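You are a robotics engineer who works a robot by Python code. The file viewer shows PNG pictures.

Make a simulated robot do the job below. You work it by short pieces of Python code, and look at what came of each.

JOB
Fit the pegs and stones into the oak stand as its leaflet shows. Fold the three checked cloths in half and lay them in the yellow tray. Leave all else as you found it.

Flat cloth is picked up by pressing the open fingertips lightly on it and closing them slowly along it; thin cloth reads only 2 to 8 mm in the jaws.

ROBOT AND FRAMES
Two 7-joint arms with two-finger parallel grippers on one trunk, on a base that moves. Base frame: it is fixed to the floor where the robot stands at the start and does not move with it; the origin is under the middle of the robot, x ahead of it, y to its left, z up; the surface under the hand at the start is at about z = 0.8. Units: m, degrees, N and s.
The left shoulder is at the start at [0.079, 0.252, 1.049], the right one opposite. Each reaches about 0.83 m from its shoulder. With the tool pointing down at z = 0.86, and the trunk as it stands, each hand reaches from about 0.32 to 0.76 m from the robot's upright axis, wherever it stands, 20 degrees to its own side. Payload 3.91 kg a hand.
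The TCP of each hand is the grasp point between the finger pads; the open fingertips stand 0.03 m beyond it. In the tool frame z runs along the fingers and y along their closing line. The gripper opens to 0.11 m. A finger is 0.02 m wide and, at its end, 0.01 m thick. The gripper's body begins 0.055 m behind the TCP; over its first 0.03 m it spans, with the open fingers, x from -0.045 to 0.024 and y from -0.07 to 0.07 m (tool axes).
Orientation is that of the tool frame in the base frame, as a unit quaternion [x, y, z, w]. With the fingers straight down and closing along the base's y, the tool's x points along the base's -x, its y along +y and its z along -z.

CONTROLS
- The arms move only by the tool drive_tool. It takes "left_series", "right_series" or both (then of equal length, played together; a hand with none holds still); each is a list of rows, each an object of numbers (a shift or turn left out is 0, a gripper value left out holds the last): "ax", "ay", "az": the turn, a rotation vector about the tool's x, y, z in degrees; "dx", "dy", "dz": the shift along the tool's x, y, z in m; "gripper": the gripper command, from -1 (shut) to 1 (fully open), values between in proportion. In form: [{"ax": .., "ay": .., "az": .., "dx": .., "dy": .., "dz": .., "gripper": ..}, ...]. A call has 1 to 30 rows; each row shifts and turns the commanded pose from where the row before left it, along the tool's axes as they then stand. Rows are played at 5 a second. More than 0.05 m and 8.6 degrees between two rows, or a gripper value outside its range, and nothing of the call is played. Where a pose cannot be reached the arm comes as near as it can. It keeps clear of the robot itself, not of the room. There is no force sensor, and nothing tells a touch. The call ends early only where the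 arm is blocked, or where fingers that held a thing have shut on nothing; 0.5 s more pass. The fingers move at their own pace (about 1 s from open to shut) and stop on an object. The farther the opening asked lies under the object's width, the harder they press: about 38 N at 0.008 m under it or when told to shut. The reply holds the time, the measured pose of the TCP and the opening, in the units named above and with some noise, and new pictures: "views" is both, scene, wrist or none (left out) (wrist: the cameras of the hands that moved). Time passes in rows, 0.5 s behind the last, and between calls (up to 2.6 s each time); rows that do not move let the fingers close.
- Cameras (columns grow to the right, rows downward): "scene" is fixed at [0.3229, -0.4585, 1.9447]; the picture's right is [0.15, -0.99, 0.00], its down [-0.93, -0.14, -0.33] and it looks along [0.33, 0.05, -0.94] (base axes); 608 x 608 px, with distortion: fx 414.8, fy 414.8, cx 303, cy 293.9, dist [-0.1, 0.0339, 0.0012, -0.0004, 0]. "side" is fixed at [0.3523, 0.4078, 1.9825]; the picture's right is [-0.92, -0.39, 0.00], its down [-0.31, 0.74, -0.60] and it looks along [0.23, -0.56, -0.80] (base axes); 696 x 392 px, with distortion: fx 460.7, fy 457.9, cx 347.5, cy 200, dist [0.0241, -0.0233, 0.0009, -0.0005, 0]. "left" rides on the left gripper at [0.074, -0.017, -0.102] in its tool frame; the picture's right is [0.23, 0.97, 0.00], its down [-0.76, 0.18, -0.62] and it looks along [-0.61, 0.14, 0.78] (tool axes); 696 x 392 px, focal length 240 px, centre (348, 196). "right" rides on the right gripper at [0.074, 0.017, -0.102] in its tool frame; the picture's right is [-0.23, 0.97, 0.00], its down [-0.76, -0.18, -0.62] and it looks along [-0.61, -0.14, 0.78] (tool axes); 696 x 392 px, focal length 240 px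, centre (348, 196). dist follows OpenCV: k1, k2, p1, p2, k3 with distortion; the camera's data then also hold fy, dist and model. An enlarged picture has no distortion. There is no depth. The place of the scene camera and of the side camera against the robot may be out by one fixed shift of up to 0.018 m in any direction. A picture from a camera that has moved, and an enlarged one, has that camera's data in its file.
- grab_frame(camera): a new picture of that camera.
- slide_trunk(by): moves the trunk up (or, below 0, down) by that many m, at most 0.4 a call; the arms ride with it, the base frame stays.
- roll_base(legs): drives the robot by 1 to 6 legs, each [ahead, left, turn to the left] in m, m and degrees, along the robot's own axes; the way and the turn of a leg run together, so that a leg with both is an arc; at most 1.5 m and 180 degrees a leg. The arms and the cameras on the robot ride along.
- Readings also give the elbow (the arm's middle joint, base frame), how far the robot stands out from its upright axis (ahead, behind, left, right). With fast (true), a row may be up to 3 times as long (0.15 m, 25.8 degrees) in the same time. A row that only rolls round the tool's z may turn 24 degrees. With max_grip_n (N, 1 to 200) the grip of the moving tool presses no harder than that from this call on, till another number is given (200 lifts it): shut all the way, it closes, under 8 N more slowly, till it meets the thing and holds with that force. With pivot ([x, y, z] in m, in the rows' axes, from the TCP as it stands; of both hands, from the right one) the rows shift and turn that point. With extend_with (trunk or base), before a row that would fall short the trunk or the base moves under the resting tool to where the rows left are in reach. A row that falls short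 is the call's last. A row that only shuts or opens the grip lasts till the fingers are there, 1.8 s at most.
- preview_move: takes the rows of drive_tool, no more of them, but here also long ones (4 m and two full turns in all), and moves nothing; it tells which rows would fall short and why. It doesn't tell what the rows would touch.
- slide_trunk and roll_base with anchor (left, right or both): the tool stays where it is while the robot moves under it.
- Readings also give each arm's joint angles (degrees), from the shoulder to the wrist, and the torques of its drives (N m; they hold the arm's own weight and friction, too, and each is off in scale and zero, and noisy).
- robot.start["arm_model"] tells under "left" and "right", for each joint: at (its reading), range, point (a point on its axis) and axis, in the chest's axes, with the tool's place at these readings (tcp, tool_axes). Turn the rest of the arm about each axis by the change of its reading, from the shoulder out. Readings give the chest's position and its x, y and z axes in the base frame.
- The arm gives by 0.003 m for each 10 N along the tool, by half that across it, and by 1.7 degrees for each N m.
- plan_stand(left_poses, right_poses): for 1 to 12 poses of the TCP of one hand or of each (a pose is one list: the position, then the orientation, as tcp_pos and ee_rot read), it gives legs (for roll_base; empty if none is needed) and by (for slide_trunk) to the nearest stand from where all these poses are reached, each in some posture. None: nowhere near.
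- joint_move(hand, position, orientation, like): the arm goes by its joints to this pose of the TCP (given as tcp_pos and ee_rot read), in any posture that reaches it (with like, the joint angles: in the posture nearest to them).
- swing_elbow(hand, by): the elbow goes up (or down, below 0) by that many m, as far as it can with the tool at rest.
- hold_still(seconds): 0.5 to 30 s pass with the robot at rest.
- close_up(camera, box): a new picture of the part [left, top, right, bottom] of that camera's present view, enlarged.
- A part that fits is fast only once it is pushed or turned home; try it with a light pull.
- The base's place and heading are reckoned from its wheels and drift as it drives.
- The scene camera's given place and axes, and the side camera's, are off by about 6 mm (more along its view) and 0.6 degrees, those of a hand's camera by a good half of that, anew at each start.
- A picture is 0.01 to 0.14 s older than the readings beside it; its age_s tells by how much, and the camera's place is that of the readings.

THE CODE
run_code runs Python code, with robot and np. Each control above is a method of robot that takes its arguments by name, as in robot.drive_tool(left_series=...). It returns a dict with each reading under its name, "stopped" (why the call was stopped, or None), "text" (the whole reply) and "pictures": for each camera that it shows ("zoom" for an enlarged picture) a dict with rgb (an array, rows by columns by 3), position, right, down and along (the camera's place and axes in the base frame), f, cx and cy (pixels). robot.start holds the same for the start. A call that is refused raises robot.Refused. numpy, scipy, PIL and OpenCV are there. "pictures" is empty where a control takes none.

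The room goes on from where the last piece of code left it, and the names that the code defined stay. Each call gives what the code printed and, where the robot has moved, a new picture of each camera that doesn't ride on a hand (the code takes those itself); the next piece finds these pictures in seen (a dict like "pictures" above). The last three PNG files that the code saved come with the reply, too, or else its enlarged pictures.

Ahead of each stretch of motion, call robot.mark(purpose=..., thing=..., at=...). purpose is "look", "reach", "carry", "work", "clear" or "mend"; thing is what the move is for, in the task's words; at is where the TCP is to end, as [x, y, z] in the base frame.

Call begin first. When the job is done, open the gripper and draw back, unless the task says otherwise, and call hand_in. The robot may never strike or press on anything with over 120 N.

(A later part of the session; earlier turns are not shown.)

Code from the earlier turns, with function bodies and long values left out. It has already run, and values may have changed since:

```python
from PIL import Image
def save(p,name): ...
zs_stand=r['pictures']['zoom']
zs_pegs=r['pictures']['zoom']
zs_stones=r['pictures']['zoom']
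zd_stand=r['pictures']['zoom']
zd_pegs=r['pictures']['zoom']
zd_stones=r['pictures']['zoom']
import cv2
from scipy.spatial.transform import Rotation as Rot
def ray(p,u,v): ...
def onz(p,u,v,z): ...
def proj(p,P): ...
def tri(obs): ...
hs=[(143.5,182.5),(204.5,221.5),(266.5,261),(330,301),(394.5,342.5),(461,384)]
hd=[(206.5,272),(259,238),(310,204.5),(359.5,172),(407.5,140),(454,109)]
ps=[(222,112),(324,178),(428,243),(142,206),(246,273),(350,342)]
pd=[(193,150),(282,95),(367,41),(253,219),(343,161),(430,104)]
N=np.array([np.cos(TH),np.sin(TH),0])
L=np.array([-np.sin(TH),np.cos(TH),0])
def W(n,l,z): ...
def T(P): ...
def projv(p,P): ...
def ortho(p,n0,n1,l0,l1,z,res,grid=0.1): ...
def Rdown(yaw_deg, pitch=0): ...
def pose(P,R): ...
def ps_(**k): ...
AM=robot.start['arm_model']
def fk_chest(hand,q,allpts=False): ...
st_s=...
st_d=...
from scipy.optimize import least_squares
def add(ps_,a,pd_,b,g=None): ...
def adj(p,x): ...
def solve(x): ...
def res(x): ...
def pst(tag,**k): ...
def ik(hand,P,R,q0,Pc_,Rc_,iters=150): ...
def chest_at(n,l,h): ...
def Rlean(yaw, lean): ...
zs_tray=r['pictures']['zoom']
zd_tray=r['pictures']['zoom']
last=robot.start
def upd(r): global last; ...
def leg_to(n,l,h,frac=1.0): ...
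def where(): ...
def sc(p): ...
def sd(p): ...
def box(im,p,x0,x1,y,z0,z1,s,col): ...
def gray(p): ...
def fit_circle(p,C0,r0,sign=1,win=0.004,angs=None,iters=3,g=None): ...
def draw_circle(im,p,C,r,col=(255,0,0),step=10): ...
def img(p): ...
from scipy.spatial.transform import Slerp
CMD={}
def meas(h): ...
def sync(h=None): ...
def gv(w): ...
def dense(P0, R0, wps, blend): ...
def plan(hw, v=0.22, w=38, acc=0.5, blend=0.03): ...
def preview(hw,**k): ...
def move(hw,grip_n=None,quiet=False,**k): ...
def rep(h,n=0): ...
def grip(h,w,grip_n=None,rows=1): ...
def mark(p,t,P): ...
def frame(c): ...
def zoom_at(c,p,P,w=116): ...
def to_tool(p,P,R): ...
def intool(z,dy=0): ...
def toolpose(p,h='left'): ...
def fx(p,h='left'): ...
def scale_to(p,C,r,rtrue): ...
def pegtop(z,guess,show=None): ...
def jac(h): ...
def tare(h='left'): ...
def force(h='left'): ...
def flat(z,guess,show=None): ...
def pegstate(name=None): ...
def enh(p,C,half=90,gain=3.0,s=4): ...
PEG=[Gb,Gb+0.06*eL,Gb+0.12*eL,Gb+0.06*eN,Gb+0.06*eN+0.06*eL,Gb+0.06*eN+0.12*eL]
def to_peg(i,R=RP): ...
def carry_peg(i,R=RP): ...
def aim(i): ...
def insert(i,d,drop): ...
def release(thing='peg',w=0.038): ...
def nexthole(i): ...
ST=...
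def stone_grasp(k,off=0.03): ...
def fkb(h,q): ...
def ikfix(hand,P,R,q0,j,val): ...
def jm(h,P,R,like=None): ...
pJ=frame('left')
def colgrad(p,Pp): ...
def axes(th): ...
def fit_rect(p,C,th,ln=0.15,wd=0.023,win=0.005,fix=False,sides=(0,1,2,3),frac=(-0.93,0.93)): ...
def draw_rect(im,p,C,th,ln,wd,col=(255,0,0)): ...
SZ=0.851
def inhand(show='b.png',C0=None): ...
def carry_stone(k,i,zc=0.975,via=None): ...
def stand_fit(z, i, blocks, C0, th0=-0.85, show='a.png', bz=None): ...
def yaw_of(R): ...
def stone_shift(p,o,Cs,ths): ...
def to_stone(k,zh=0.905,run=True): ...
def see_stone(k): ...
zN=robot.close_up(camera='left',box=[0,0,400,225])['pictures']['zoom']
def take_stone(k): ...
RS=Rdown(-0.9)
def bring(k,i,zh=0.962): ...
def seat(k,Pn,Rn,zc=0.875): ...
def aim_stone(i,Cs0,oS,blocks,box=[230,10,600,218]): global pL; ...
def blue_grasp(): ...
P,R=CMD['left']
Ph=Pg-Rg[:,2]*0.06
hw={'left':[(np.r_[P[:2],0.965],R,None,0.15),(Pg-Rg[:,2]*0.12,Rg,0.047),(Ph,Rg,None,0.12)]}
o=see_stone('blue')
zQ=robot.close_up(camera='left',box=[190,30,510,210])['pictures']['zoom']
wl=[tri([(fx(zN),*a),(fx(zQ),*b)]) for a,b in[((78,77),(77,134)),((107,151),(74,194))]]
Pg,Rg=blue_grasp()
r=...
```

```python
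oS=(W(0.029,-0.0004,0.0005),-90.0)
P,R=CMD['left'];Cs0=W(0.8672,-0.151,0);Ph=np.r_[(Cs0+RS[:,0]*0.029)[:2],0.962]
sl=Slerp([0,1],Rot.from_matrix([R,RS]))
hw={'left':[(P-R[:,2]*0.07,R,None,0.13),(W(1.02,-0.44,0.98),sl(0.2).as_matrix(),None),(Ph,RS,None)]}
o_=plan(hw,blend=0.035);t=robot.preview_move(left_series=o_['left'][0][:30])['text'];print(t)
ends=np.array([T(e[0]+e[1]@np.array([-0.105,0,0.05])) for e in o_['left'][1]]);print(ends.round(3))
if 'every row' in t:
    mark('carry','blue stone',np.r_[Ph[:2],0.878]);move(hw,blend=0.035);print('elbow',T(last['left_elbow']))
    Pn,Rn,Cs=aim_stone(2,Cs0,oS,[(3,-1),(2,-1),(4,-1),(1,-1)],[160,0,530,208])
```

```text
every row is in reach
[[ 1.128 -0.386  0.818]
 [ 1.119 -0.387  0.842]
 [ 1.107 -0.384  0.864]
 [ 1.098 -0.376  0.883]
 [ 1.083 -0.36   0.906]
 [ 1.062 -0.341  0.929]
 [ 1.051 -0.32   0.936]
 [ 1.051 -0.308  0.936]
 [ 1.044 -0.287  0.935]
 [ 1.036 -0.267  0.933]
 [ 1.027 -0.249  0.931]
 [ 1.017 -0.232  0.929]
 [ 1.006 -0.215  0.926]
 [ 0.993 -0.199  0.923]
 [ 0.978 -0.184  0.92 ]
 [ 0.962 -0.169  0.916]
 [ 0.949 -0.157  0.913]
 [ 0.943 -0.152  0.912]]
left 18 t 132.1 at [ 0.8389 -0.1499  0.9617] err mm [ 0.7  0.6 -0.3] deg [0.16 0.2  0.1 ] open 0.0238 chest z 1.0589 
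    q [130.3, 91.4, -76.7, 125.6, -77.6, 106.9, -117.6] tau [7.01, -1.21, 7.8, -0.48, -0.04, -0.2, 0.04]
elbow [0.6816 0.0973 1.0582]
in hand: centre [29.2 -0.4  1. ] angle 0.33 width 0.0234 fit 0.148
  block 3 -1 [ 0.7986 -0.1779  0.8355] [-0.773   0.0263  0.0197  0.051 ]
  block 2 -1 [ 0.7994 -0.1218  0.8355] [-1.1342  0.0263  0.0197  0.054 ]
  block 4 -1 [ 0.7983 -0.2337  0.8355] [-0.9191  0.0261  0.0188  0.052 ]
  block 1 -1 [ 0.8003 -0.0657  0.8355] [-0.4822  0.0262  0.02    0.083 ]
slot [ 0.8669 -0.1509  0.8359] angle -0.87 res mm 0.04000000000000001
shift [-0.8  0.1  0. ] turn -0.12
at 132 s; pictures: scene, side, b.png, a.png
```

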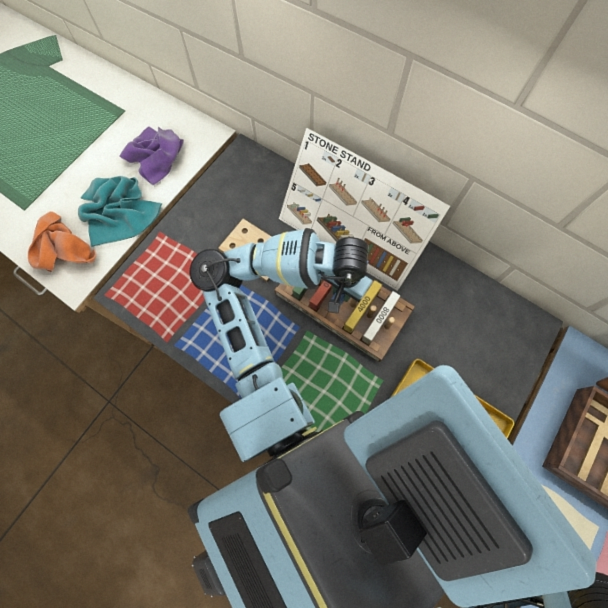

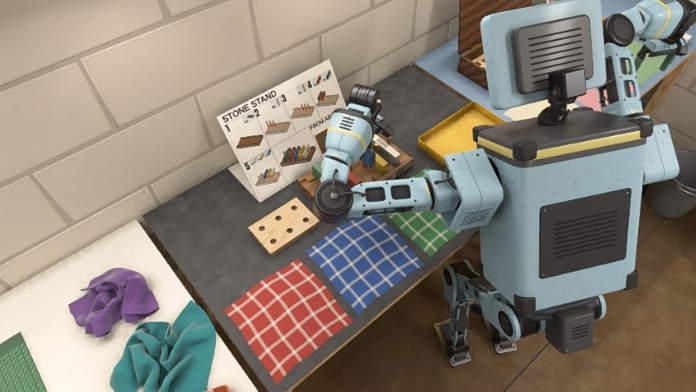

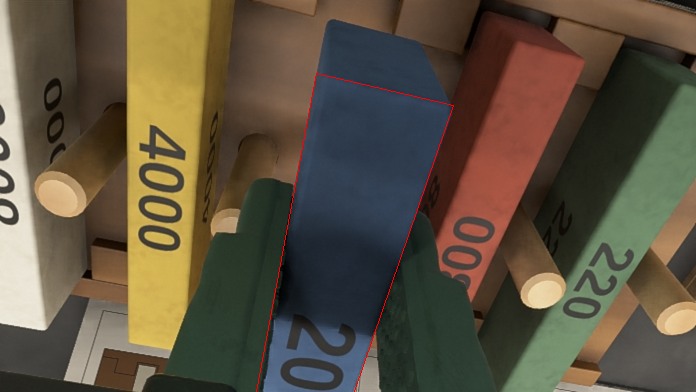

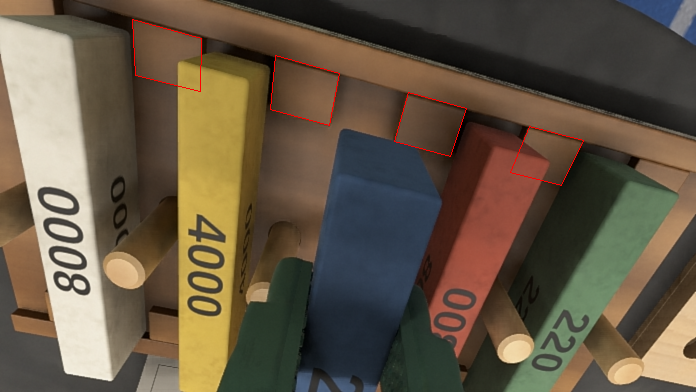

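```python
o3=seat('blue',Pn+W(-0.0001,-0.0003,0),Rn)
if last['left_tcp_pos'][2]<0.8802:
    release('blue stone',0.038)
    P,R=CMD['left'];mark('clear','blue stone',np.r_[P[:2],0.98]);move({'left':[(np.r_[P[:2],0.98],R,None,0.18)]})
    pR=frame('left');zR=robot.close_up(camera='left',box=[130,0,620,276])['pictures']['zoom'];save(zR,'a.png')
```

```text
left 7 t 133.8 at [ 0.8379 -0.15    0.8796] err mm [0.6 0.8 4.6] deg [0.36 0.03 0.23] open 0.0238 chest z 1.0593 
    q [120.2, 94.4, -83.1, 128.9, -87.2, 93.4, -119.0] tau [2.32, 0.45, 4.3, 0.45, -0.04, -0.25, -0.06]
force [ -0.7   0.4 -14.2]
in hand: centre [29.1 -0.3  1. ] angle -0.02 width 0.0226 fit 0.077
left 0 t 134.5 at [ 0.8374 -0.1498  0.8746] err mm [ 0.1  1.  -0.4] deg [-0.11  0.03  0.23] open 0.0378 chest z 1.059 
    q [119.8, 94.9, -83.6, 129.2, -87.8, 92.1, -119.2] tau [6.08, 1.59, 6.53, 0.9, -0.01, -0.13, 0.0]
left 5 t 135.9 at [ 0.8377 -0.1498  0.9801] err mm [0.4 0.9 0.1] deg [ 0.14  0.08 -0.11] open 0.0378 chest z 1.059 
    q [127.1, 90.4, -70.0, 124.6, -75.7, 109.7, -117.2] tau [6.74, -0.43, 6.7, -0.72, 0.02, 0.02, -0.1]
at 136 s; pictures: scene, side, c.png, b.png, a.png
```

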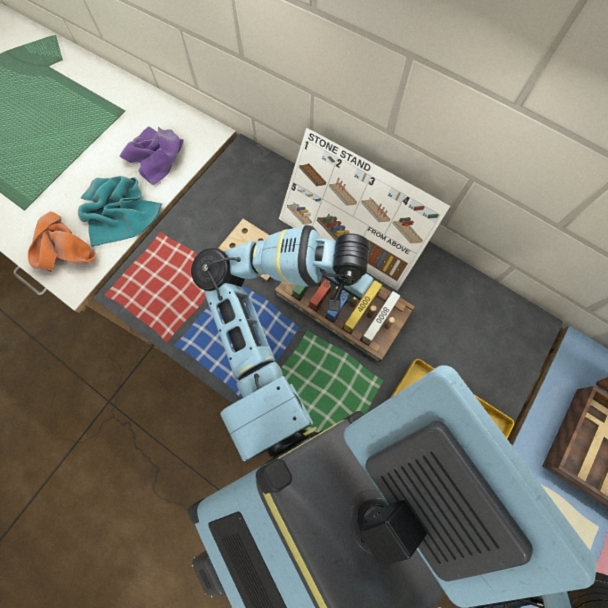

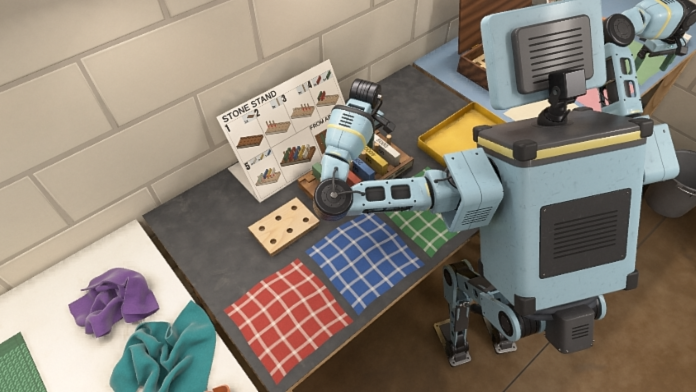

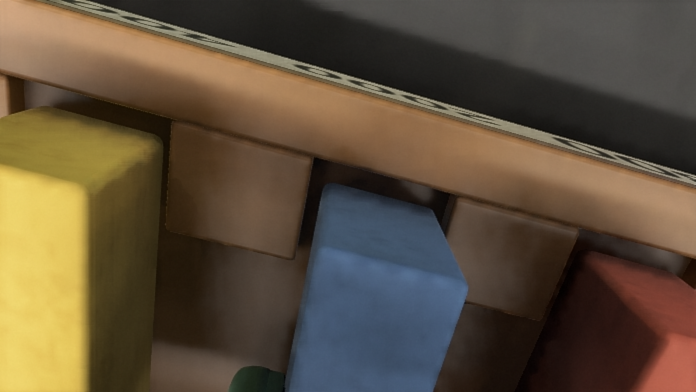

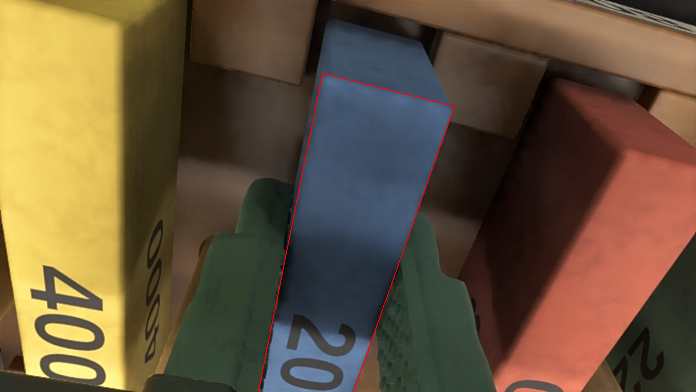

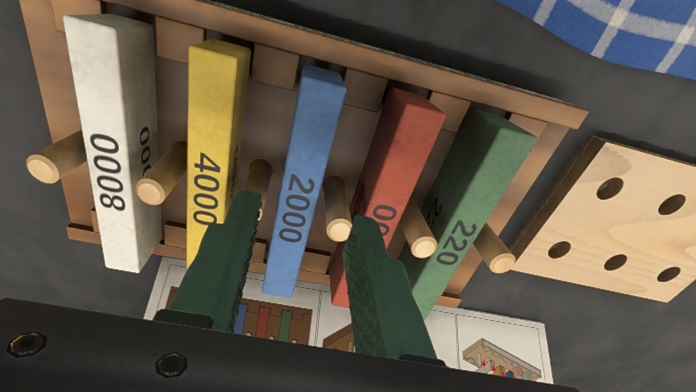

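```python
pc0,rc0=chest_at(0.10,-0.24,0)
seedL=[135,30,-95,90,-80,88,-25];seedR=[135,30,-95,90,-80,88,157]
def Rtilt(yaw,lean): return Rot.from_rotvec(-L*np.radians(lean)).as_matrix()@Rdown(yaw)
for nm,base,n,z,lean in[('pick',(0.10,-0.24,0),0.617,0.83,0),('lift',(0.10,-0.24,0),0.617,1.0,0),('over tray',(0.17,-0.24,0),0.80,1.0,5),('touch',(0.17,-0.24,0),0.80,0.93,10),('end',(0.17,-0.24,0),0.575,0.84,30),('end3',(0.17,-0.24,0),0.69,0.85,30)]:
    pc,rc=chest_at(*base)
    for h,dl,sd_ in(('left',0.095,seedL),('right',-0.095,seedR)):
        q,e,m=ik(h,W(n,-0.24+dl,z),Rtilt(90,lean),sd_,pc,rc,60);print(nm,h,q.round(0),round(e,4),round(m))
print('tray corners (fixed cameras)')
Image.fromarray(np.hstack([cv2.resize(img(zs_tray),(392,392)),img(zd_tray)])).save('a.png')
Image.fromarray(ortho(fx(pJ),0.48,0.88,-0.72,-0.34,0.835,0.0005,0.05)).save('b.png')
```

```text
pick left [126.  26. -98.  98. -89.  83. -19.] 0.0 32
pick right [ 127.   26. -100.   98.  -88.   82.  161.] 0.0 11
lift left [144.  25. -94.  93. -71.  94. -23.] 0.0 21
lift right [ 149.   25. -100.   93.  -67.   90.  156.] 0.0 16
over tray left [141.  15. -96.  64. -78.  93. -41.] 0.0 22
over tray right [142.  15. -98.  64. -76.  92. 139.] 0.0 23
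touch left [133.  19. -95.  75. -88.  86. -34.] 0.0 29
touch right [134.  19. -95.  75. -88.  85. 146.] 0.0 26
end left [ 131.   28. -107.  139. -124.   88.   24.] 0.0 5
end right [  86.   26.  -66.  139. -143.  115.  172.] 0.0287 0
end3 left [ 128.   31. -101.  118. -121.   80.    3.] 0.0 26
end3 right [  97.   28.  -67.  118. -137.  103.  164.] 0.0 8
tray corners (fixed cameras)
Traceback (most recent call last):
  File "code65", line 10, in <module>
    Image.fromarray(np.hstack([cv2.resize(img(zs_tray),(392,392)),img(zd_tray)])).save('a.png')
                    ~~~~~~~~~^^^^^^^^^^^^^^^^^^^^^^^^^^^^^^^^^^^^^^^^^^^^^^^^^^^
ValueError: all the input array dimensions except for the concatenation axis must match exactly, but along dimension 0, the array at index 0 has size 392 and the array at index 1 has size 390
at 136 s; pictures: none, as the robot has not moved
```

```python
for off in(0.06,0.12):
  print('offset',off)
  for nm,bn,n,z,lean in[('pick',0.10,0.617,0.83,0),('over tray',0.14,0.76,1.0,5),('touch3',0.17,0.82,0.93,10),('end',0.14,0.575,0.84,25),('end3',0.17,0.69,0.85,25)]:
    pc,rc=chest_at(bn,-0.24+off,0)
    for h,dl,sd_ in(('left',0.095,seedL),('right',-0.095,seedR)):
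        q,e,m=ik(h,W(n,-0.24+dl,z),Rtilt(90,lean),sd_,pc,rc,60);print(' ',nm,h,q.round(0),round(e,4),round(m))
Image.fromarray(ortho(fx(pJ),0.48,0.88,-0.72,-0.34,0.835,0.0005,0.05)).save('b.png')
Image.fromarray(np.hstack([ortho(sc(zs_tray),0.48,0.88,-0.74,-0.36,0.845,0.0006,0.05),ortho(sd(zd_tray),0.48,0.88,-0.74,-0.36,0.845,0.0006,0.05)])).save('a.png')
```

```text
offset 0.06
  pick left [126.  17. -98.  92. -88.  82. -16.] 0.0 33
  pick right [126.  36. -98. 102. -89.  83. 156.] 0.0 16
  over tray left [141.   7. -95.  60. -77.  93. -37.] 0.0 22
  over tray right [142.  24. -97.  73. -77.  92. 138.] 0.0 23
  touch3 left [133.   7. -95.  60. -88.  86. -37.] 0.0 29
  touch3 right [133.  25. -95.  73. -89.  85. 138.] 0.0 30
  end left [ 131.   19. -104.  124. -115.   84.   19.] 0.0 20
  end right [  90.   40.  -63.  136. -131.  108.  169.] 0.0 3
  end3 left [ 129.   20. -101.  109. -113.   80.    3.] 0.0 35
  end3 right [ 104.   40.  -73.  120. -125.   95.  163.] 0.0 9
offset 0.12
  pick left [126.   7. -98.  83. -87.  82. -14.] 0.0 30
  pick right [125.  44. -97. 104. -90.  84. 150.] 0.0 22
  over tray left [140.  -4. -95.  48. -77.  94. -38.] 0.0 19
  over tray right [142.  32. -97.  75. -79.  94. 133.] 0.0 21
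  touch3 left [132.  -4. -94.  48. -88.  86. -38.] 0.0 19
  touch3 right [133.  32. -94.  75. -89.  86. 133.] 0.0 29
  end left [ 131.    8. -104.  116. -112.   83.   21.] 0.0 28
  end right [  95.   55.  -67.  139. -126.   96.  166.] 0.0 5
  end3 left [ 129.    9. -101.  101. -111.   80.    5.] 0.0 32
  end3 right [ 108.   51.  -77.  122. -121.   87.  159.] 0.0 13
at 136 s; pictures: b.png, a.png
```

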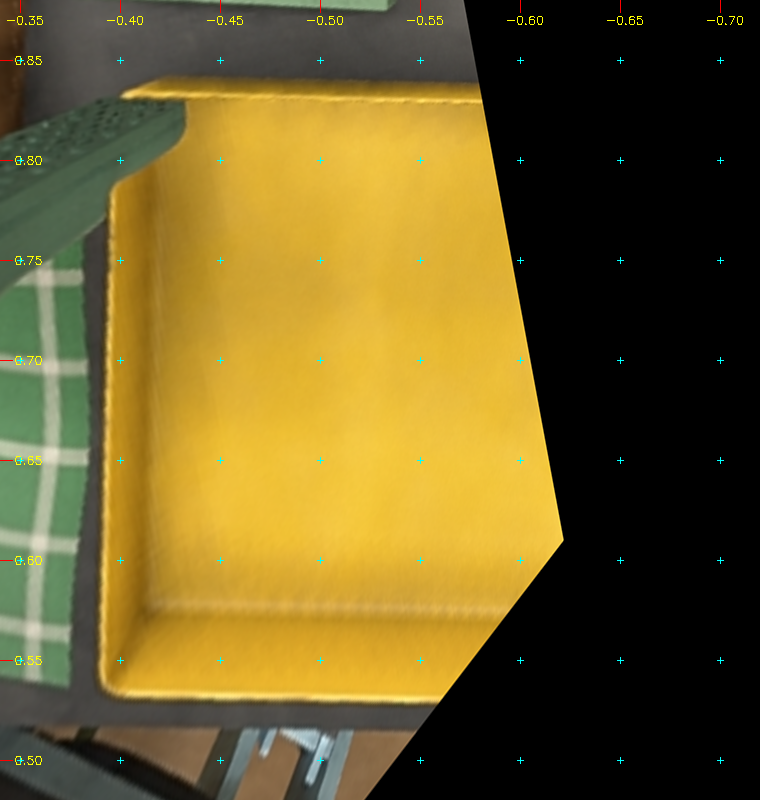

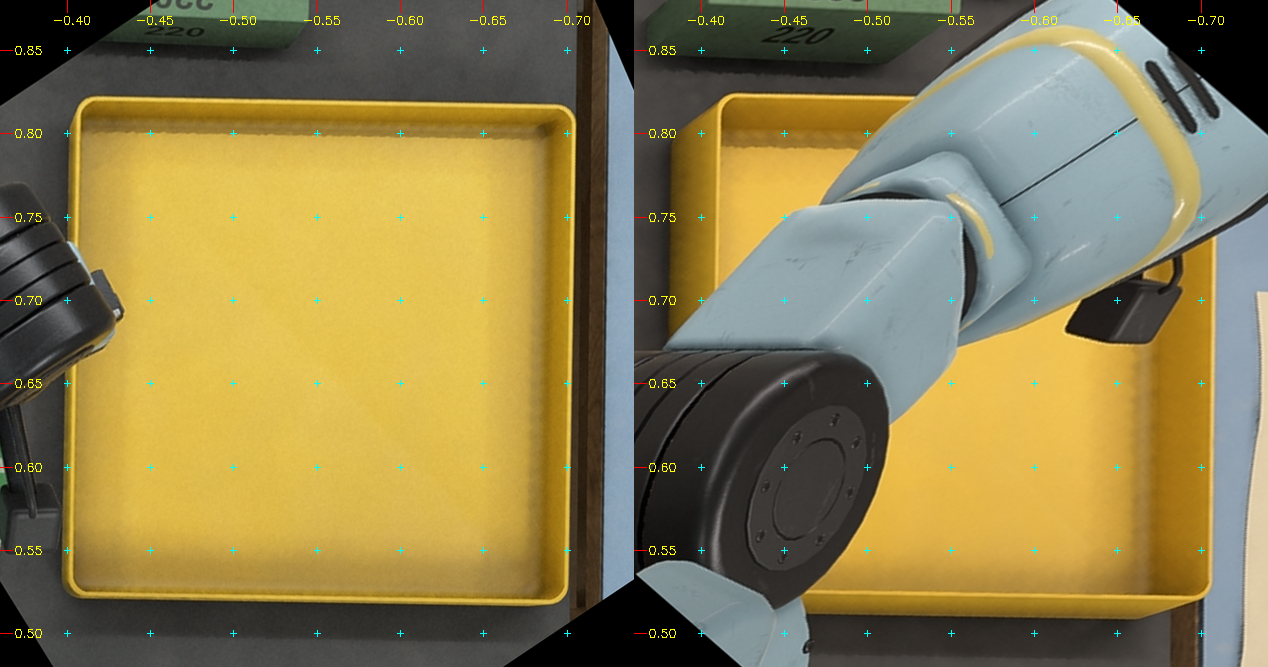

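```python
def roll_to(n,l,h=0):
    before={k:meas(k) for k in('left','right')};x0,y0,h0=last['robot x, y, heading']
    r=upd(robot.roll_base(legs=[leg_to(n,l,h)]));x1,y1,h1=last['robot x, y, heading']
    Rz=Rot.from_euler('z',h1-h0,degrees=True).as_matrix()
    for k in CMD: CMD[k]=(Rz@(CMD[k][0]-[x0,y0,0])+[x1,y1,0],Rz@CMD[k][1])
    print('stopped',r['stopped']);where()
    for k in CMD: print('  cmd err',k,(T(meas(k)[0]-CMD[k][0])*1000).round(1))
    return r
mark('reach','green checked cloth',W(0.617,-0.14,0.83))
r=roll_to(0.10,-0.135,0)
r=robot.close_up(camera='scene',box=[265,225,425,385]);save(r['pictures']['zoom'],'a.png')
r=robot.close_up(camera='side',box=[280,115,440,222]);save(r['pictures']['zoom'],'b.png')
```

```text
stopped None
t 138.5 base [ 0.1063 -0.1441] -0.5 chest z 1.0592
  left [0.4599 0.2941 0.9796] open 0.0378 q [127.1, 90.4, -70.0, 124.7, -75.7, 109.7, -117.2] elbow [0.2139 0.4445 1.0599]
  right [ 0.5265 -0.727   1.0201] open 0.11 q [154.6, -0.1, 97.7, 86.4, 57.7, 85.3, 97.1] elbow [ 0.4662 -0.4243  1.2188]
  cmd err left [-1.9  1.4 -0.4]
  cmd err right [-7.4 -0.2  0.8]
at 138 s; pictures: scene, side, a.png, b.png
```

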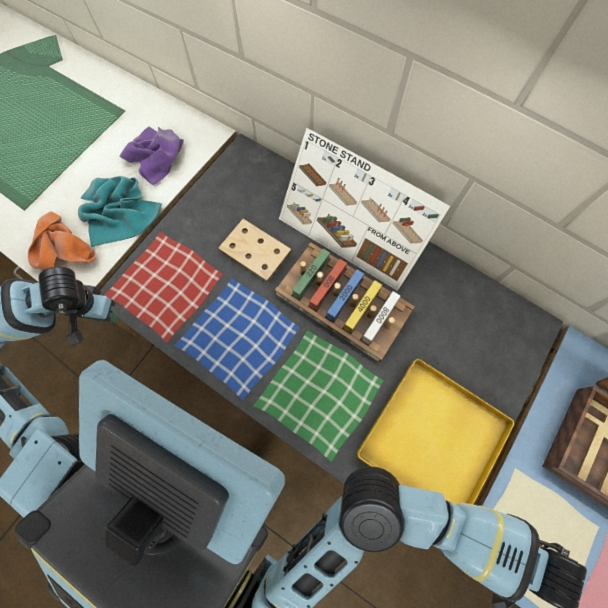

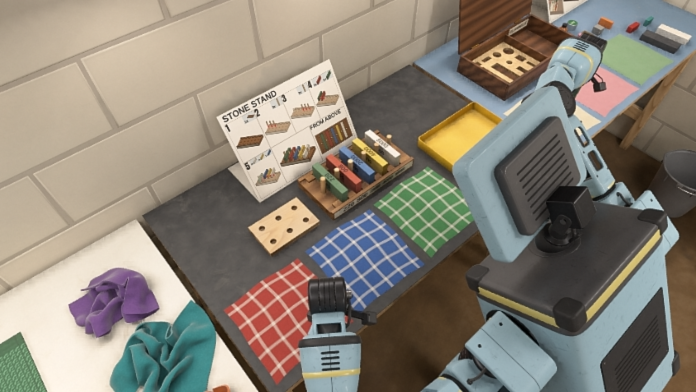

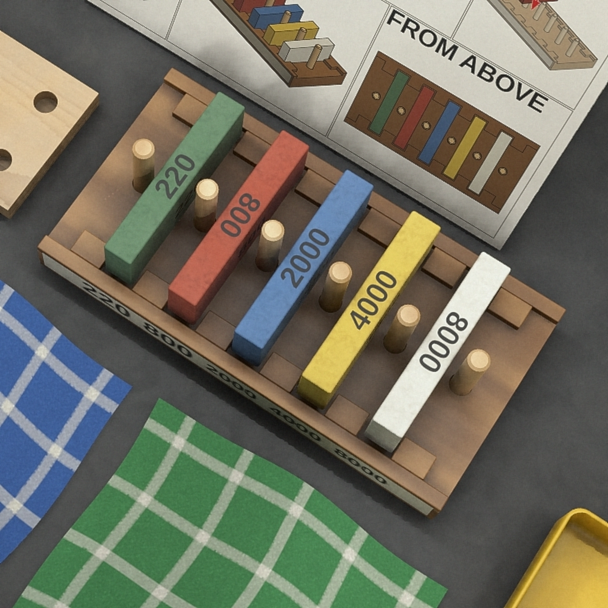

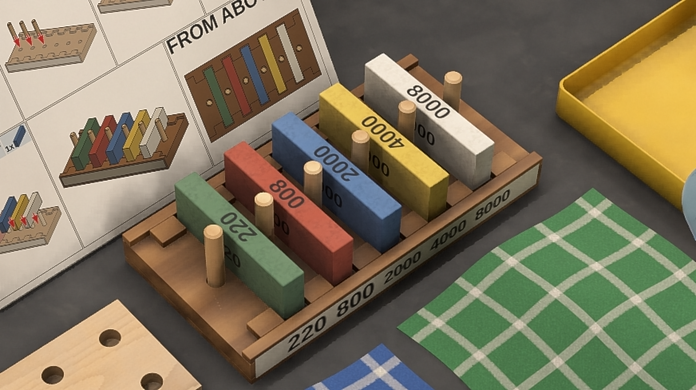

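```python
obs=[]
Hh=[W(0.8679-0.0006*i+0.0005,-0.0097-0.0563*i,0.829) for i in range(6)]
for P_,a,b in zip(Hh,hs,hd): obs.append((P_,zs_stand,a,zd_stand,b))
for P_,k in zip(PEG,[5,4,3,2,1,0]): obs.append((np.r_[P_[:2],0.895],zs_pegs,ps[k],zd_pegs,pd[k]))
for k in st_s: obs.append((ST[k][0],zs_stones,np.mean(st_s[k],0),zd_stones,np.mean(st_d[k],0)))
def calib(j):
    def f(x):
        r=[]
        for o in obs: r+=list((proj(adj(o[1+2*j],x),o[0])-np.array(o[2+2*j]))/(o[1+2*j]['f']/1.2*0.0012))
        return np.r_[r,x[:3]/0.012,x[3:]/0.008]
    s=least_squares(f,np.zeros(6),x_scale=0.005);print(s.x,np.abs(f(s.x)[:-6]).max()*1.2,'mm');return s.x
XS,XD=calib(0),calib(1)
def sc(p): return adj(p,XS)
def sd(p): return adj(p,XD)
zc=robot.close_up(camera='scene',box=[95,220,395,470])['pictures']['zoom']
zg=robot.close_up(camera='scene',box=[245,320,395,470])['pictures']['zoom']
TZ=0.802
def cloth_mask(im,k):
    hsv=cv2.cvtColor(im,cv2.COLOR_RGB2HSV);h,s_,v=[hsv[:,:,i].astype(int) for i in range(3)]
    col={'green':(h>35)&(h<85),'blue':(h>95)&(h<125),'red':(h<8)|(h>170)}[k]
    m=((col&(s_>60))|((v>130)&(s_<70))).astype(np.uint8)
    return cv2.morphologyEx(cv2.morphologyEx(m,cv2.MORPH_CLOSE,np.ones((7,7))),cv2.MORPH_OPEN,np.ones((3,3)))
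Image.fromarray(ortho(sc(zc),0.45,0.79,-0.40,0.48,TZ,0.0007,0.05)).save('a.png')
Image.fromarray(ortho(sc(zg),0.46,0.78,-0.39,-0.07,TZ,0.0004,0.02)).save('b.png')
```

```text
[ 0.0073  0.003  -0.015   0.0023  0.0024 -0.0007] 1.4370364736213355 mm
[-0.0013  0.0105 -0.001  -0.0028  0.      0.0085] 0.9984022510122573 mm
at 138 s; pictures: a.png, b.png
```

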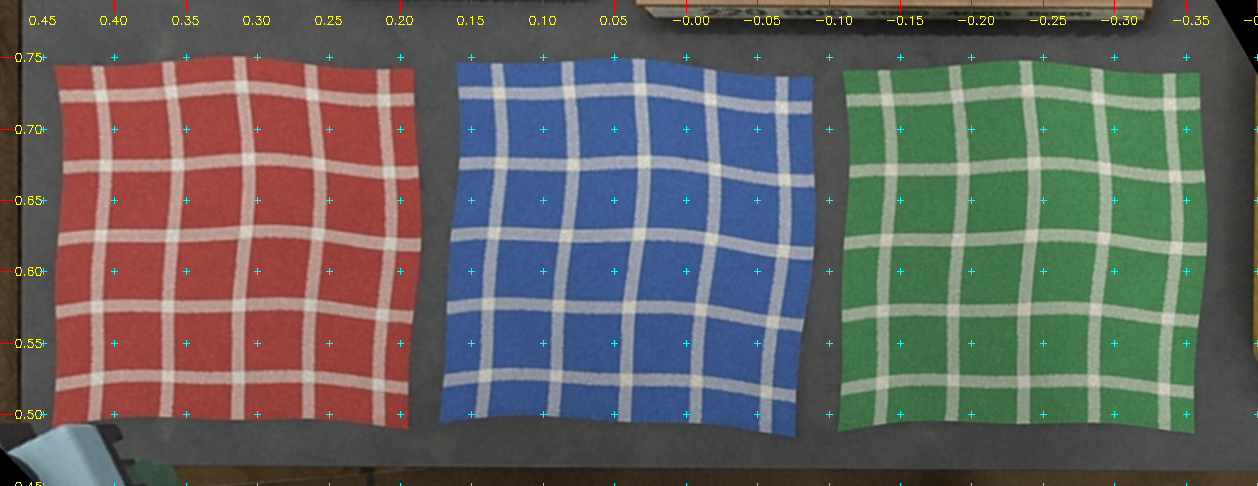

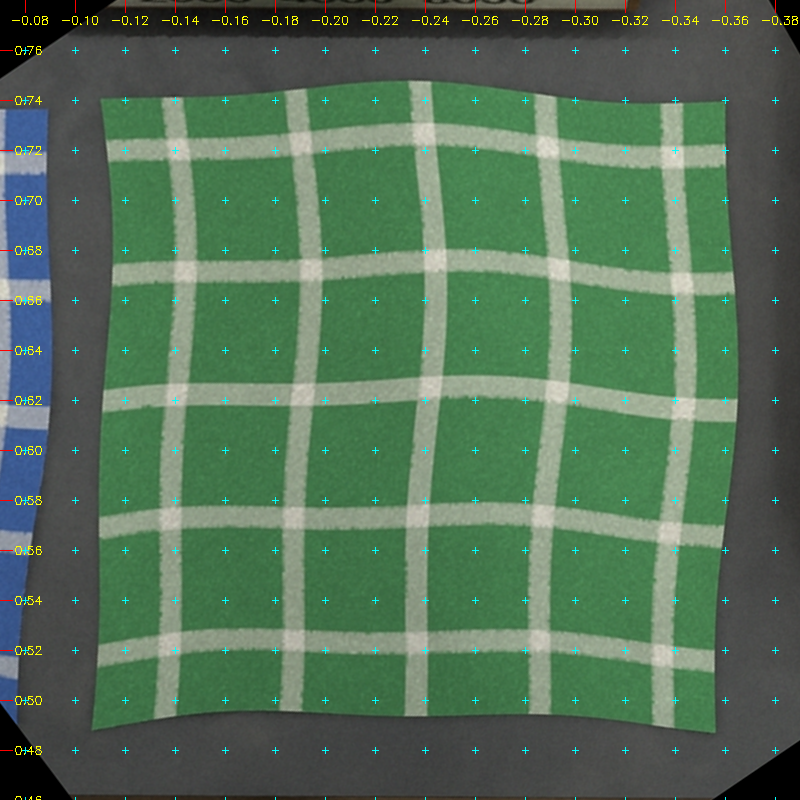

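```python
Pch=np.array(last['chest position']);Rch=np.array(last['chest axes']).T
RC=Rdown(89.2)
PL,PR=W(0.617,-0.141,0),W(0.614,-0.335,0)
q0=np.array(last['right_joint angles'])
q1,e,m=ik('right',PR+[0,0,1.0],RC,seedR,Pch,Rch,60);print(q1.round(0),e,m)
for t in np.linspace(0,1,9):
    p,R,pts=fkb('right',q0+(q1-q0)*t);print('   ',T(p),T(R[:,2]).round(2),'elbow',T(pts[3]))
sync('right')
preview({'right':[(PR+[0,0,0.95],RC,None)]})
```

```text
[147.  39. -98. 100. -71.  94. 150.] 5.022018671738544e-16 20.72152213076643
    [ 0.5264 -0.727   1.0203] [-0. -0. -1.] elbow [ 0.4664 -0.424   1.219 ]
    [ 0.3586 -0.7862  1.1337] [-0.35 -0.21 -0.91] elbow [ 0.4592 -0.4515  1.2233]
    [ 0.2143 -0.7352  1.2608] [-0.67 -0.16 -0.72] elbow [ 0.4519 -0.4735  1.2259]
    [ 0.1424 -0.597   1.3646] [-0.84  0.11 -0.54] elbow [ 0.4463 -0.4912  1.2255]
    [ 0.1653 -0.4243  1.4124] [-0.77  0.45 -0.46] elbow [ 0.443  -0.5065  1.2211]
    [ 0.2699 -0.2791  1.3866] [-0.52  0.67 -0.54] elbow [ 0.4419 -0.5217  1.2118]
    [ 0.4135 -0.2091  1.2913] [-0.22  0.66 -0.72] elbow [ 0.4413 -0.5389  1.1975]
    [ 0.5425 -0.2322  1.1506] [-0.02  0.4  -0.91] elbow [ 0.4391 -0.5592  1.1789]
    [ 0.614 -0.335  1.   ] [ 0.  0. -1.] elbow [ 0.4328 -0.5828  1.1571]
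14 rows: right hand would fall short: row 6, 7, 8, 9, 10, 11, 12 (row 6: the arm would meet the robot's body; short by 0.032 m and 7.0 degrees; another posture of the arm reaches the last pose; with extend_with the robot looks for a place from which the rows are in reach)
at 138 s; pictures: scene, side
```

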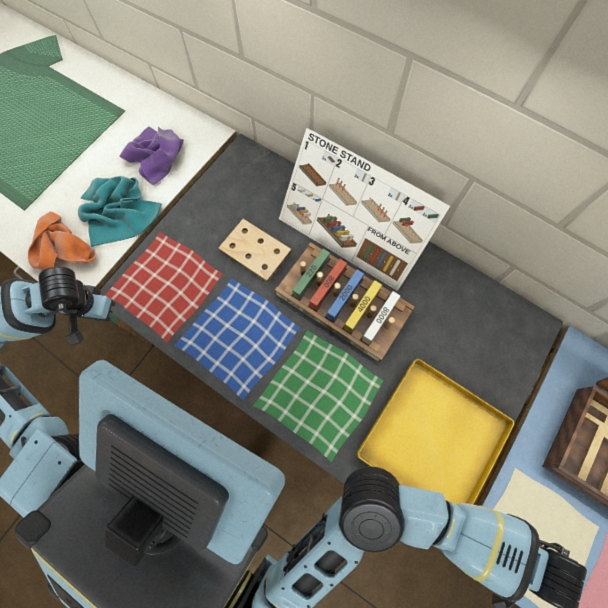

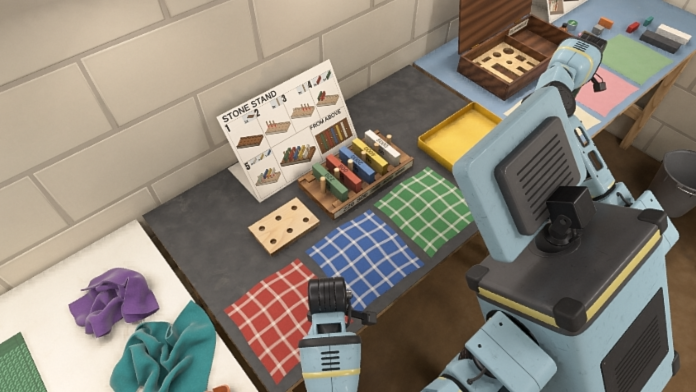

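```python
mark('reach','green checked cloth',PR+[0,0,1.0])
try: jm('right',PR+[0,0,1.0],RC,q1)
except robot.Refused as ex: print('refused',ex)
where()
save(frame('right'),'a.png')
```

```text
refused it found no way there; nothing moved
t 138.5 base [ 0.1063 -0.1441] -0.5 chest z 1.0592
  left [0.4599 0.2941 0.9796] open 0.0378 q [127.1, 90.4, -70.0, 124.7, -75.7, 109.7, -117.2] elbow [0.2139 0.4445 1.0599]
  right [ 0.5265 -0.727   1.0201] open 0.11 q [154.6, -0.1, 97.7, 86.4, 57.7, 85.3, 97.1] elbow [ 0.4662 -0.4243  1.2188]
at 138 s; pictures: scene, side, a.png
```

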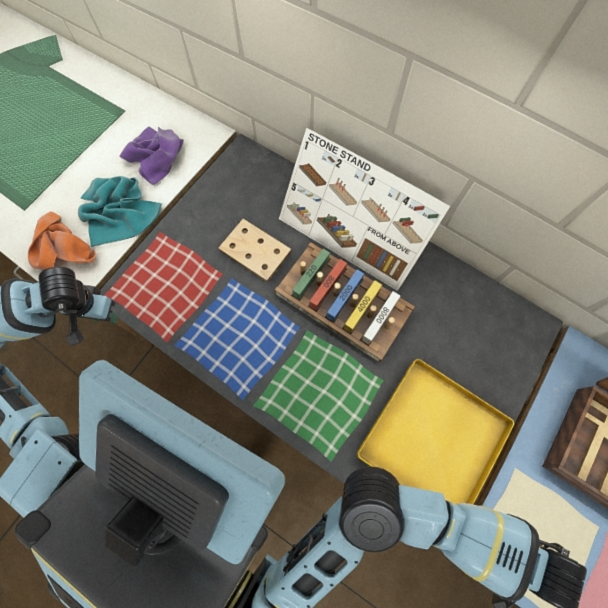

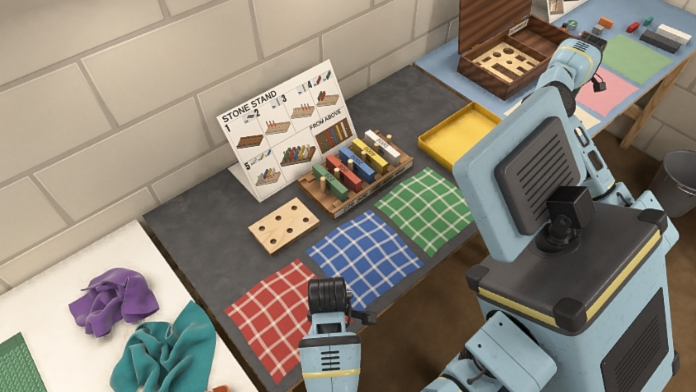

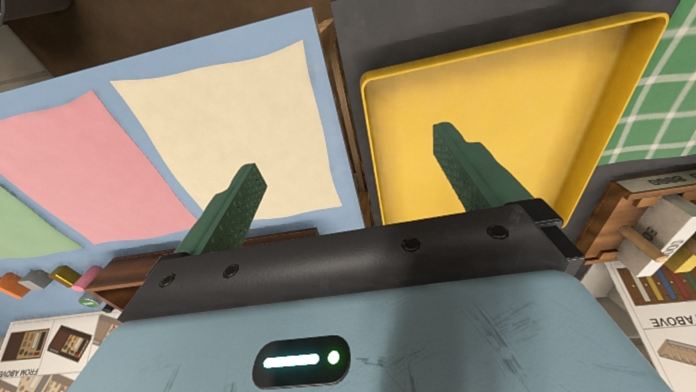

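```python
q1f,e,m=ik('right',PR+[0,0,1.0],RC,[147,39,-98,100,109,-94,-30],Pch,Rch,60);print(q1f.round(0),e,m)
def show_path(h,qa,qb,k=7):
    A=fkb(h,qa)[0];B=fkb(h,qb)[0];u=(B-A)/np.linalg.norm(B-A);mx=0;mz=9
    for t in np.linspace(0,1,k):
        p,R,pts=fkb(h,qa+(qb-qa)*t);s_=np.clip((p-A)@u,0,np.linalg.norm(B-A));dv=np.linalg.norm(p-A-s_*u)
        print('   ',T(p).round(2),'dir',T(R[:,2]).round(2),'elbow',T(pts[3]).round(2),'dev',round(dv,3))
show_path('right',q0,q1f)
for qm in([135,15,0,15,0,105,120],[128,15,0,15,80,0,35]):
    qm=np.array(qm,float);print(qm);show_path('right',q0,qm);print();show_path('right',qm,q1 if qm[5]>50 else q1f)
```

```text
[143.  40. -93. 100. 107. -97. -29.] 3.5982688214796396e-16 17.684544876505655
    [ 0.53 -0.73  1.02] dir [-0. -0. -1.] elbow [ 0.47 -0.42  1.22] dev 0.0
    [ 0.37 -0.89  1.22] dir [-0.15 -0.79 -0.59] elbow [ 0.46 -0.46  1.22] dev 0.302
    [ 0.22 -0.81  1.5 ] dir [-0.53 -0.78  0.32] elbow [ 0.45 -0.49  1.22] dev 0.575
    [ 0.24 -0.51  1.66] dir [-0.45  0.07  0.89] elbow [ 0.45 -0.51  1.21] dev 0.728
    [ 0.43 -0.23  1.57] dir [0.15 0.85 0.51] elbow [ 0.45 -0.53  1.2 ] dev 0.604
    [ 0.61 -0.18  1.27] dir [ 0.48  0.74 -0.47] elbow [ 0.45 -0.55  1.17] dev 0.313
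    [ 0.61 -0.33  1.  ] dir [ 0.  0. -1.] elbow [ 0.44 -0.58  1.14] dev 0.0
[135.  15.   0.  15.   0. 105. 120.]
    [ 0.53 -0.73  1.02] dir [-0. -0. -1.] elbow [ 0.47 -0.42  1.22] dev 0.0
    [ 0.49 -0.78  1.12] dir [-0.24 -0.28 -0.93] elbow [ 0.47 -0.44  1.21] dev 0.107
    [ 0.46 -0.79  1.23] dir [-0.51 -0.49 -0.7 ] elbow [ 0.47 -0.45  1.2 ] dev 0.184
    [ 0.46 -0.76  1.33] dir [-0.75 -0.57 -0.34] elbow [ 0.48 -0.46  1.19] dev 0.215
    [ 0.49 -0.7   1.4 ] dir [-0.87 -0.48  0.09] elbow [ 0.48 -0.47  1.18] dev 0.191
    [ 0.56 -0.61  1.43] dir [-0.84 -0.22  0.49] elbow [ 0.48 -0.48  1.16] dev 0.113
    [ 0.64 -0.54  1.4 ] dir [-0.65  0.14  0.75] elbow [ 0.49 -0.48  1.14] dev 0.0

    [ 0.64 -0.54  1.4 ] dir [-0.65  0.14  0.75] elbow [ 0.49 -0.48  1.14] dev 0.0
    [ 0.6  -0.44  1.43] dir [-0.63  0.59  0.5 ] elbow [ 0.48 -0.5   1.15] dev 0.104
    [ 0.59 -0.35  1.4 ] dir [-0.5   0.86  0.09] elbow [ 0.47 -0.51  1.16] dev 0.174
    [ 0.6  -0.29  1.32] dir [-0.31  0.88 -0.35] elbow [ 0.46 -0.53  1.16] dev 0.194
    [ 0.62 -0.26  1.22] dir [-0.14  0.68 -0.72] elbow [ 0.46 -0.54  1.16] dev 0.163
    [ 0.62 -0.28  1.11] dir [-0.04  0.35 -0.94] elbow [ 0.45 -0.56  1.16] dev 0.094
    [ 0.61 -0.33  1.  ] dir [ 0.  0. -1.] elbow [ 0.43 -0.58  1.16] dev 0.0
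[128.  15.   0.  15.  80.   0.  35.]
    [ 0.53 -0.73  1.02] dir [-0. -0. -1.] elbow [ 0.47 -0.42  1.22] dev 0.0
    [ 0.54 -0.83  1.13] dir [ 0.01 -0.54 -0.84] elbow [ 0.47 -0.44  1.2 ] dev 0.145
    [ 0.58 -0.87  1.26] dir [ 0.02 -0.9  -0.44] elbow [ 0.48 -0.45  1.19] dev 0.259
    [ 0.65 -0.84  1.38] dir [ 0.13 -0.99  0.05] elbow [ 0.48 -0.46  1.17] dev 0.312
    [ 0.75 -0.76  1.42] dir [ 0.36 -0.83  0.41] elbow [ 0.49 -0.47  1.15] dev 0.281
    [ 0.87 -0.67  1.38] dir [ 0.66 -0.55  0.52] elbow [ 0.49 -0.48  1.13] dev 0.168
    [ 0.96 -0.61  1.25] dir [ 0.9  -0.26  0.34] elbow [ 0.5  -0.48  1.11] dev 0.0

    [ 0.96 -0.61  1.25] dir [ 0.9  -0.26  0.34] elbow [ 0.5  -0.48  1.11] dev 0.0
    [ 0.92 -0.55  1.36] dir [0.88 0.08 0.47] elbow [ 0.49 -0.5   1.12] dev 0.139
    [ 0.87 -0.44  1.4 ] dir [0.82 0.44 0.36] elbow [ 0.48 -0.51  1.13] dev 0.237
    [ 0.82 -0.33  1.36] dir [0.73 0.68 0.02] elbow [ 0.47 -0.53  1.14] dev 0.267
    [ 0.77 -0.27  1.24] dir [ 0.58  0.68 -0.45] elbow [ 0.46 -0.55  1.14] dev 0.227
    [ 0.7  -0.28  1.11] dir [ 0.33  0.42 -0.84] elbow [ 0.45 -0.56  1.14] dev 0.13
    [ 0.61 -0.33  1.  ] dir [ 0.  0. -1.] elbow [ 0.44 -0.58  1.14] dev 0.0
at 138 s; pictures: none, as the robot has not moved
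```

```python
from scipy.optimize import minimize
qe,e,m=ik('right',PR+[0,0,0.97],RC,q1f,Pch,Rch,60)
def seg(qa,qb,k=9):
    tr=[fkb('right',qa+(qb-qa)*t) for t in np.linspace(0,1,k)]
    Pp=np.array([x[0] for x in tr]);A,B=Pp[0],Pp[-1];u=(B-A)/np.linalg.norm(B-A)
    s_=np.clip((Pp-A)@u,0,np.linalg.norm(B-A));dv=np.linalg.norm(Pp-A-s_[:,None]*u,axis=1).max()
    ang=sum(Rot.from_matrix(tr[i][1].T@tr[i+1][1]).magnitude() for i in range(k-1))
    return np.linalg.norm(np.diff(Pp,axis=0),axis=1).sum(),dv,Pp[:,2].min()-min(A[2],B[2]),Pp,ang,min(x[2][3][2] for x in tr)
def cost(qm):
    c=0
    for qa,qb in((q0,qm),(qm,qe)):
        ln,dv,sk,Pp,ang,ez=seg(qa,qb);c+=ln+0.08*ang+20*max(0,dv-0.15)+20*max(0,-0.02-sk)+20*max(0,0.97-Pp[:,2].min())+20*max(0,(Pp@N).max()-0.93)+20*max(0,1.0-ez)
    return c+0.05*max(0,18-qm[3])
best=None
for x0 in([115,15,0,20,80,0,35],[110,25,20,25,20,-30,30],[110,10,-20,25,140,20,35]):
    s=minimize(cost,np.array(x0,float),method='Nelder-Mead',options=dict(maxfev=700,xatol=0.5,fatol=0.003,initial_simplex=np.vstack([x0,x0+15*np.eye(7)])))
    print(s.x.round(0),s.fun)
    if best is None or s.fun<best.fun: best=s
qm=best.x;show_path('right',q0,qm);print();show_path('right',qm,qe)
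```

```text
[104. -47. -11.  51.  38.  82.  67.] 2.9242530659884123
[154. -26.  56.  22. -13.  69.  20.] 2.907731536540009
[ 80.  75.   6.  36. 191. -77.  10.] 1.998719351407313
    [ 0.53 -0.73  1.02] dir [-0. -0. -1.] elbow [ 0.47 -0.42  1.22] dev 0.0
    [ 0.51 -0.92  1.06] dir [ 0.08 -0.63 -0.77] elbow [ 0.48 -0.5   1.16] dev 0.127
    [ 0.46 -1.04  1.17] dir [-0.01 -0.99 -0.17] elbow [ 0.47 -0.56  1.09] dev 0.144
    [ 0.46 -1.05  1.29] dir [ 0.02 -0.88  0.48] elbow [ 0.43 -0.62  1.04] dev 0.128
    [ 0.49 -1.    1.34] dir [ 0.18 -0.48  0.86] elbow [ 0.38 -0.66  1.01] dev 0.111
    [ 0.51 -0.95  1.31] dir [ 0.3  -0.05  0.95] elbow [ 0.32 -0.69  1.  ] dev 0.069
    [ 0.47 -0.92  1.26] dir [0.34 0.29 0.9 ] elbow [ 0.26 -0.71  1.01] dev 0.0

    [ 0.47 -0.92  1.26] dir [0.34 0.29 0.9 ] elbow [ 0.26 -0.71  1.01] dev 0.0
    [ 0.58 -0.79  1.23] dir [0.41 0.63 0.66] elbow [ 0.3  -0.7   1.01] dev 0.091
    [ 0.65 -0.64  1.2 ] dir [0.31 0.9  0.31] elbow [ 0.34 -0.69  1.01] dev 0.135
    [ 0.67 -0.5   1.14] dir [ 0.12  0.98 -0.13] elbow [ 0.37 -0.66  1.03] dev 0.132
    [ 0.66 -0.39  1.08] dir [-0.05  0.83 -0.56] elbow [ 0.4  -0.64  1.05] dev 0.096
    [ 0.63 -0.34  1.02] dir [-0.1   0.46 -0.88] elbow [ 0.43 -0.61  1.09] dev 0.046
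    [ 0.61 -0.33  0.97] dir [ 0.  0. -1.] elbow [ 0.44 -0.59  1.13] dev 0.0
at 138 s; pictures: none, as the robot has not moved
```

```python
from scipy.optimize import differential_evolution
def fk_batch(h,Q):
    m=AM[h];n=len(Q);R=np.tile(np.eye(3),(n,1,1));t=np.zeros((n,3));el=None
    for i in range(7):
        p=np.array(m['point'][i]);a=np.array(m['axis'][i]);a/=np.linalg.norm(a)
        if i==3: el=R@p+t
        K=np.array([[0,-a[2],a[1]],[a[2],0,-a[0]],[-a[1],a[0],0]]);th=np.radians(Q[:,i]-m['at'][i])[:,None,None]
        Ri=np.eye(3)+np.sin(th)*K+(1-np.cos(th))*(K@K)
        t=np.einsum('nij,nj->ni',R,p-Ri@p)+t;R=R@Ri
    return (R@np.array(m['tcp'])+t)@Rch.T+Pch,Rch@R@np.array(m['tool_axes']).T,el@Rch.T+Pch
def costb(X,qe):
    X=X.T;n=len(X);k=11;c=np.zeros(n);ts=np.linspace(0,1,k)[None,:,None]
    for qa,qb in((np.tile(q0,(n,1)),X),(X,np.tile(qe,(n,1)))):
        Q=qa[:,None]+(qb-qa)[:,None]*ts;Pp,Rr,el=fk_batch('right',Q.reshape(-1,7));Pp=Pp.reshape(n,k,3);Rr=Rr.reshape(n,k,3,3);el=el.reshape(n,k,3)
        A,B=Pp[:,:1],Pp[:,-1:];ll=np.linalg.norm(B-A,axis=2,keepdims=True)+1e-9;u=(B-A)/ll
        s_=np.clip(((Pp-A)*u).sum(2,keepdims=True),0,ll);dv=np.linalg.norm(Pp-A-s_*u,axis=2).max(1)
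        ang=np.arccos(np.clip(((Rr[:,1:]*Rr[:,:-1]).sum((2,3))-1)/2,-1,1)).sum(1)
        zmin=Pp[:,:,2].min(1);sk=zmin-np.minimum(A[:,0,2],B[:,0,2]);mx=lambda v:np.maximum(0,v)
        c+=np.linalg.norm(np.diff(Pp,axis=1),axis=2).sum(1)+0.08*ang+20*(mx(dv-0.16)+mx(-0.02-sk)+mx(0.965-zmin)+mx((Pp@N).max(1)-0.95)+mx(0.98-el[:,:,2].min(1)))+0.0005*np.abs(qb-qa).sum(1)
    return c
rng=np.array(AM['right']['range']);bd=[(a+10,b-10) for a,b in rng];bd[3]=(14,130)
res_={}
for nm,qq in(('flipped',qe),('plain',ik('right',PR+[0,0,0.97],RC,q1,Pch,Rch,60)[0])):
    s=differential_evolution(costb,bd,args=(qq,),vectorized=True,updating='deferred',maxiter=250,popsize=25,seed=1,polish=False,tol=1e-4)
    res_[nm]=(s.x,qq);print(nm,s.x.round(0),s.fun);show_path('right',q0,s.x);print();show_path('right',s.x,qq)
```

```text
flipped [ 82.  65.  31.  29. 144. -90.   1.] 2.4377017147539455
    [ 0.53 -0.73  1.02] dir [-0. -0. -1.] elbow [ 0.47 -0.42  1.22] dev 0.0
    [ 0.52 -0.91  1.04] dir [ 0.02 -0.61 -0.79] elbow [ 0.48 -0.49  1.16] dev 0.098
    [ 0.5  -1.03  1.12] dir [-0.02 -0.97 -0.23] elbow [ 0.47 -0.54  1.09] dev 0.127
    [ 0.5  -1.06  1.22] dir [ 0.07 -0.91  0.4 ] elbow [ 0.45 -0.6   1.04] dev 0.16
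    [ 0.54 -1.02  1.26] dir [ 0.29 -0.53  0.8 ] elbow [ 0.4  -0.64  1.  ] dev 0.149
    [ 0.55 -0.96  1.23] dir [ 0.5  -0.03  0.87] elbow [ 0.34 -0.68  0.98] dev 0.092
    [ 0.51 -0.91  1.16] dir [0.57 0.41 0.71] elbow [ 0.29 -0.7   0.98] dev 0.0

    [ 0.51 -0.91  1.16] dir [0.57 0.41 0.71] elbow [ 0.29 -0.7   0.98] dev 0.0
    [ 0.6  -0.79  1.18] dir [0.56 0.7  0.43] elbow [ 0.33 -0.69  0.99] dev 0.091
    [ 0.67 -0.65  1.17] dir [0.45 0.89 0.07] elbow [ 0.36 -0.67  1.01] dev 0.147
    [ 0.69 -0.52  1.15] dir [ 0.27  0.91 -0.32] elbow [ 0.39 -0.65  1.03] dev 0.16
    [ 0.68 -0.41  1.1 ] dir [ 0.11  0.73 -0.67] elbow [ 0.42 -0.63  1.06] dev 0.132
    [ 0.65 -0.35  1.04] dir [ 0.02  0.4  -0.92] elbow [ 0.43 -0.61  1.09] dev 0.073
    [ 0.61 -0.33  0.97] dir [ 0.  0. -1.] elbow [ 0.44 -0.59  1.13] dev 0.0
plain [ 92.  57.  -7.  41.  36. 105. 116.] 2.0492901887037647
    [ 0.53 -0.73  1.02] dir [-0. -0. -1.] elbow [ 0.47 -0.42  1.22] dev 0.0
    [ 0.44 -0.81  1.05] dir [-0.29 -0.17 -0.94] elbow [ 0.48 -0.48  1.17] dev 0.098
    [ 0.37 -0.86  1.11] dir [-0.62 -0.28 -0.74] elbow [ 0.48 -0.53  1.12] dev 0.153
    [ 0.34 -0.87  1.19] dir [-0.89 -0.27 -0.37] elbow [ 0.46 -0.57  1.07] dev 0.158
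    [ 0.37 -0.85  1.24] dir [-0.98 -0.15  0.1 ] elbow [ 0.43 -0.61  1.03] dev 0.132
    [ 0.43 -0.82  1.26] dir [-0.83  0.06  0.55] elbow [ 0.4  -0.64  1.  ] dev 0.079
    [ 0.49 -0.81  1.21] dir [-0.45  0.32  0.83] elbow [ 0.35 -0.67  0.98] dev 0.0

    [ 0.49 -0.81  1.21] dir [-0.45  0.32  0.83] elbow [ 0.35 -0.67  0.98] dev 0.0
    [ 0.56 -0.67  1.24] dir [-0.37  0.63  0.68] elbow [ 0.38 -0.66  1.  ] dev 0.105
    [ 0.6  -0.52  1.23] dir [-0.36  0.87  0.34] elbow [ 0.4  -0.64  1.02] dev 0.155
    [ 0.61 -0.4   1.17] dir [-0.38  0.92 -0.12] elbow [ 0.42 -0.63  1.05] dev 0.153
    [ 0.61 -0.33  1.1 ] dir [-0.35  0.74 -0.57] elbow [ 0.43 -0.61  1.08] dev 0.112
    [ 0.61 -0.32  1.02] dir [-0.22  0.4  -0.89] elbow [ 0.44 -0.6   1.11] dev 0.055
    [ 0.61 -0.33  0.97] dir [ 0.  0. -1.] elbow [ 0.44 -0.59  1.14] dev 0.0
at 138 s; pictures: none, as the robot has not moved
```

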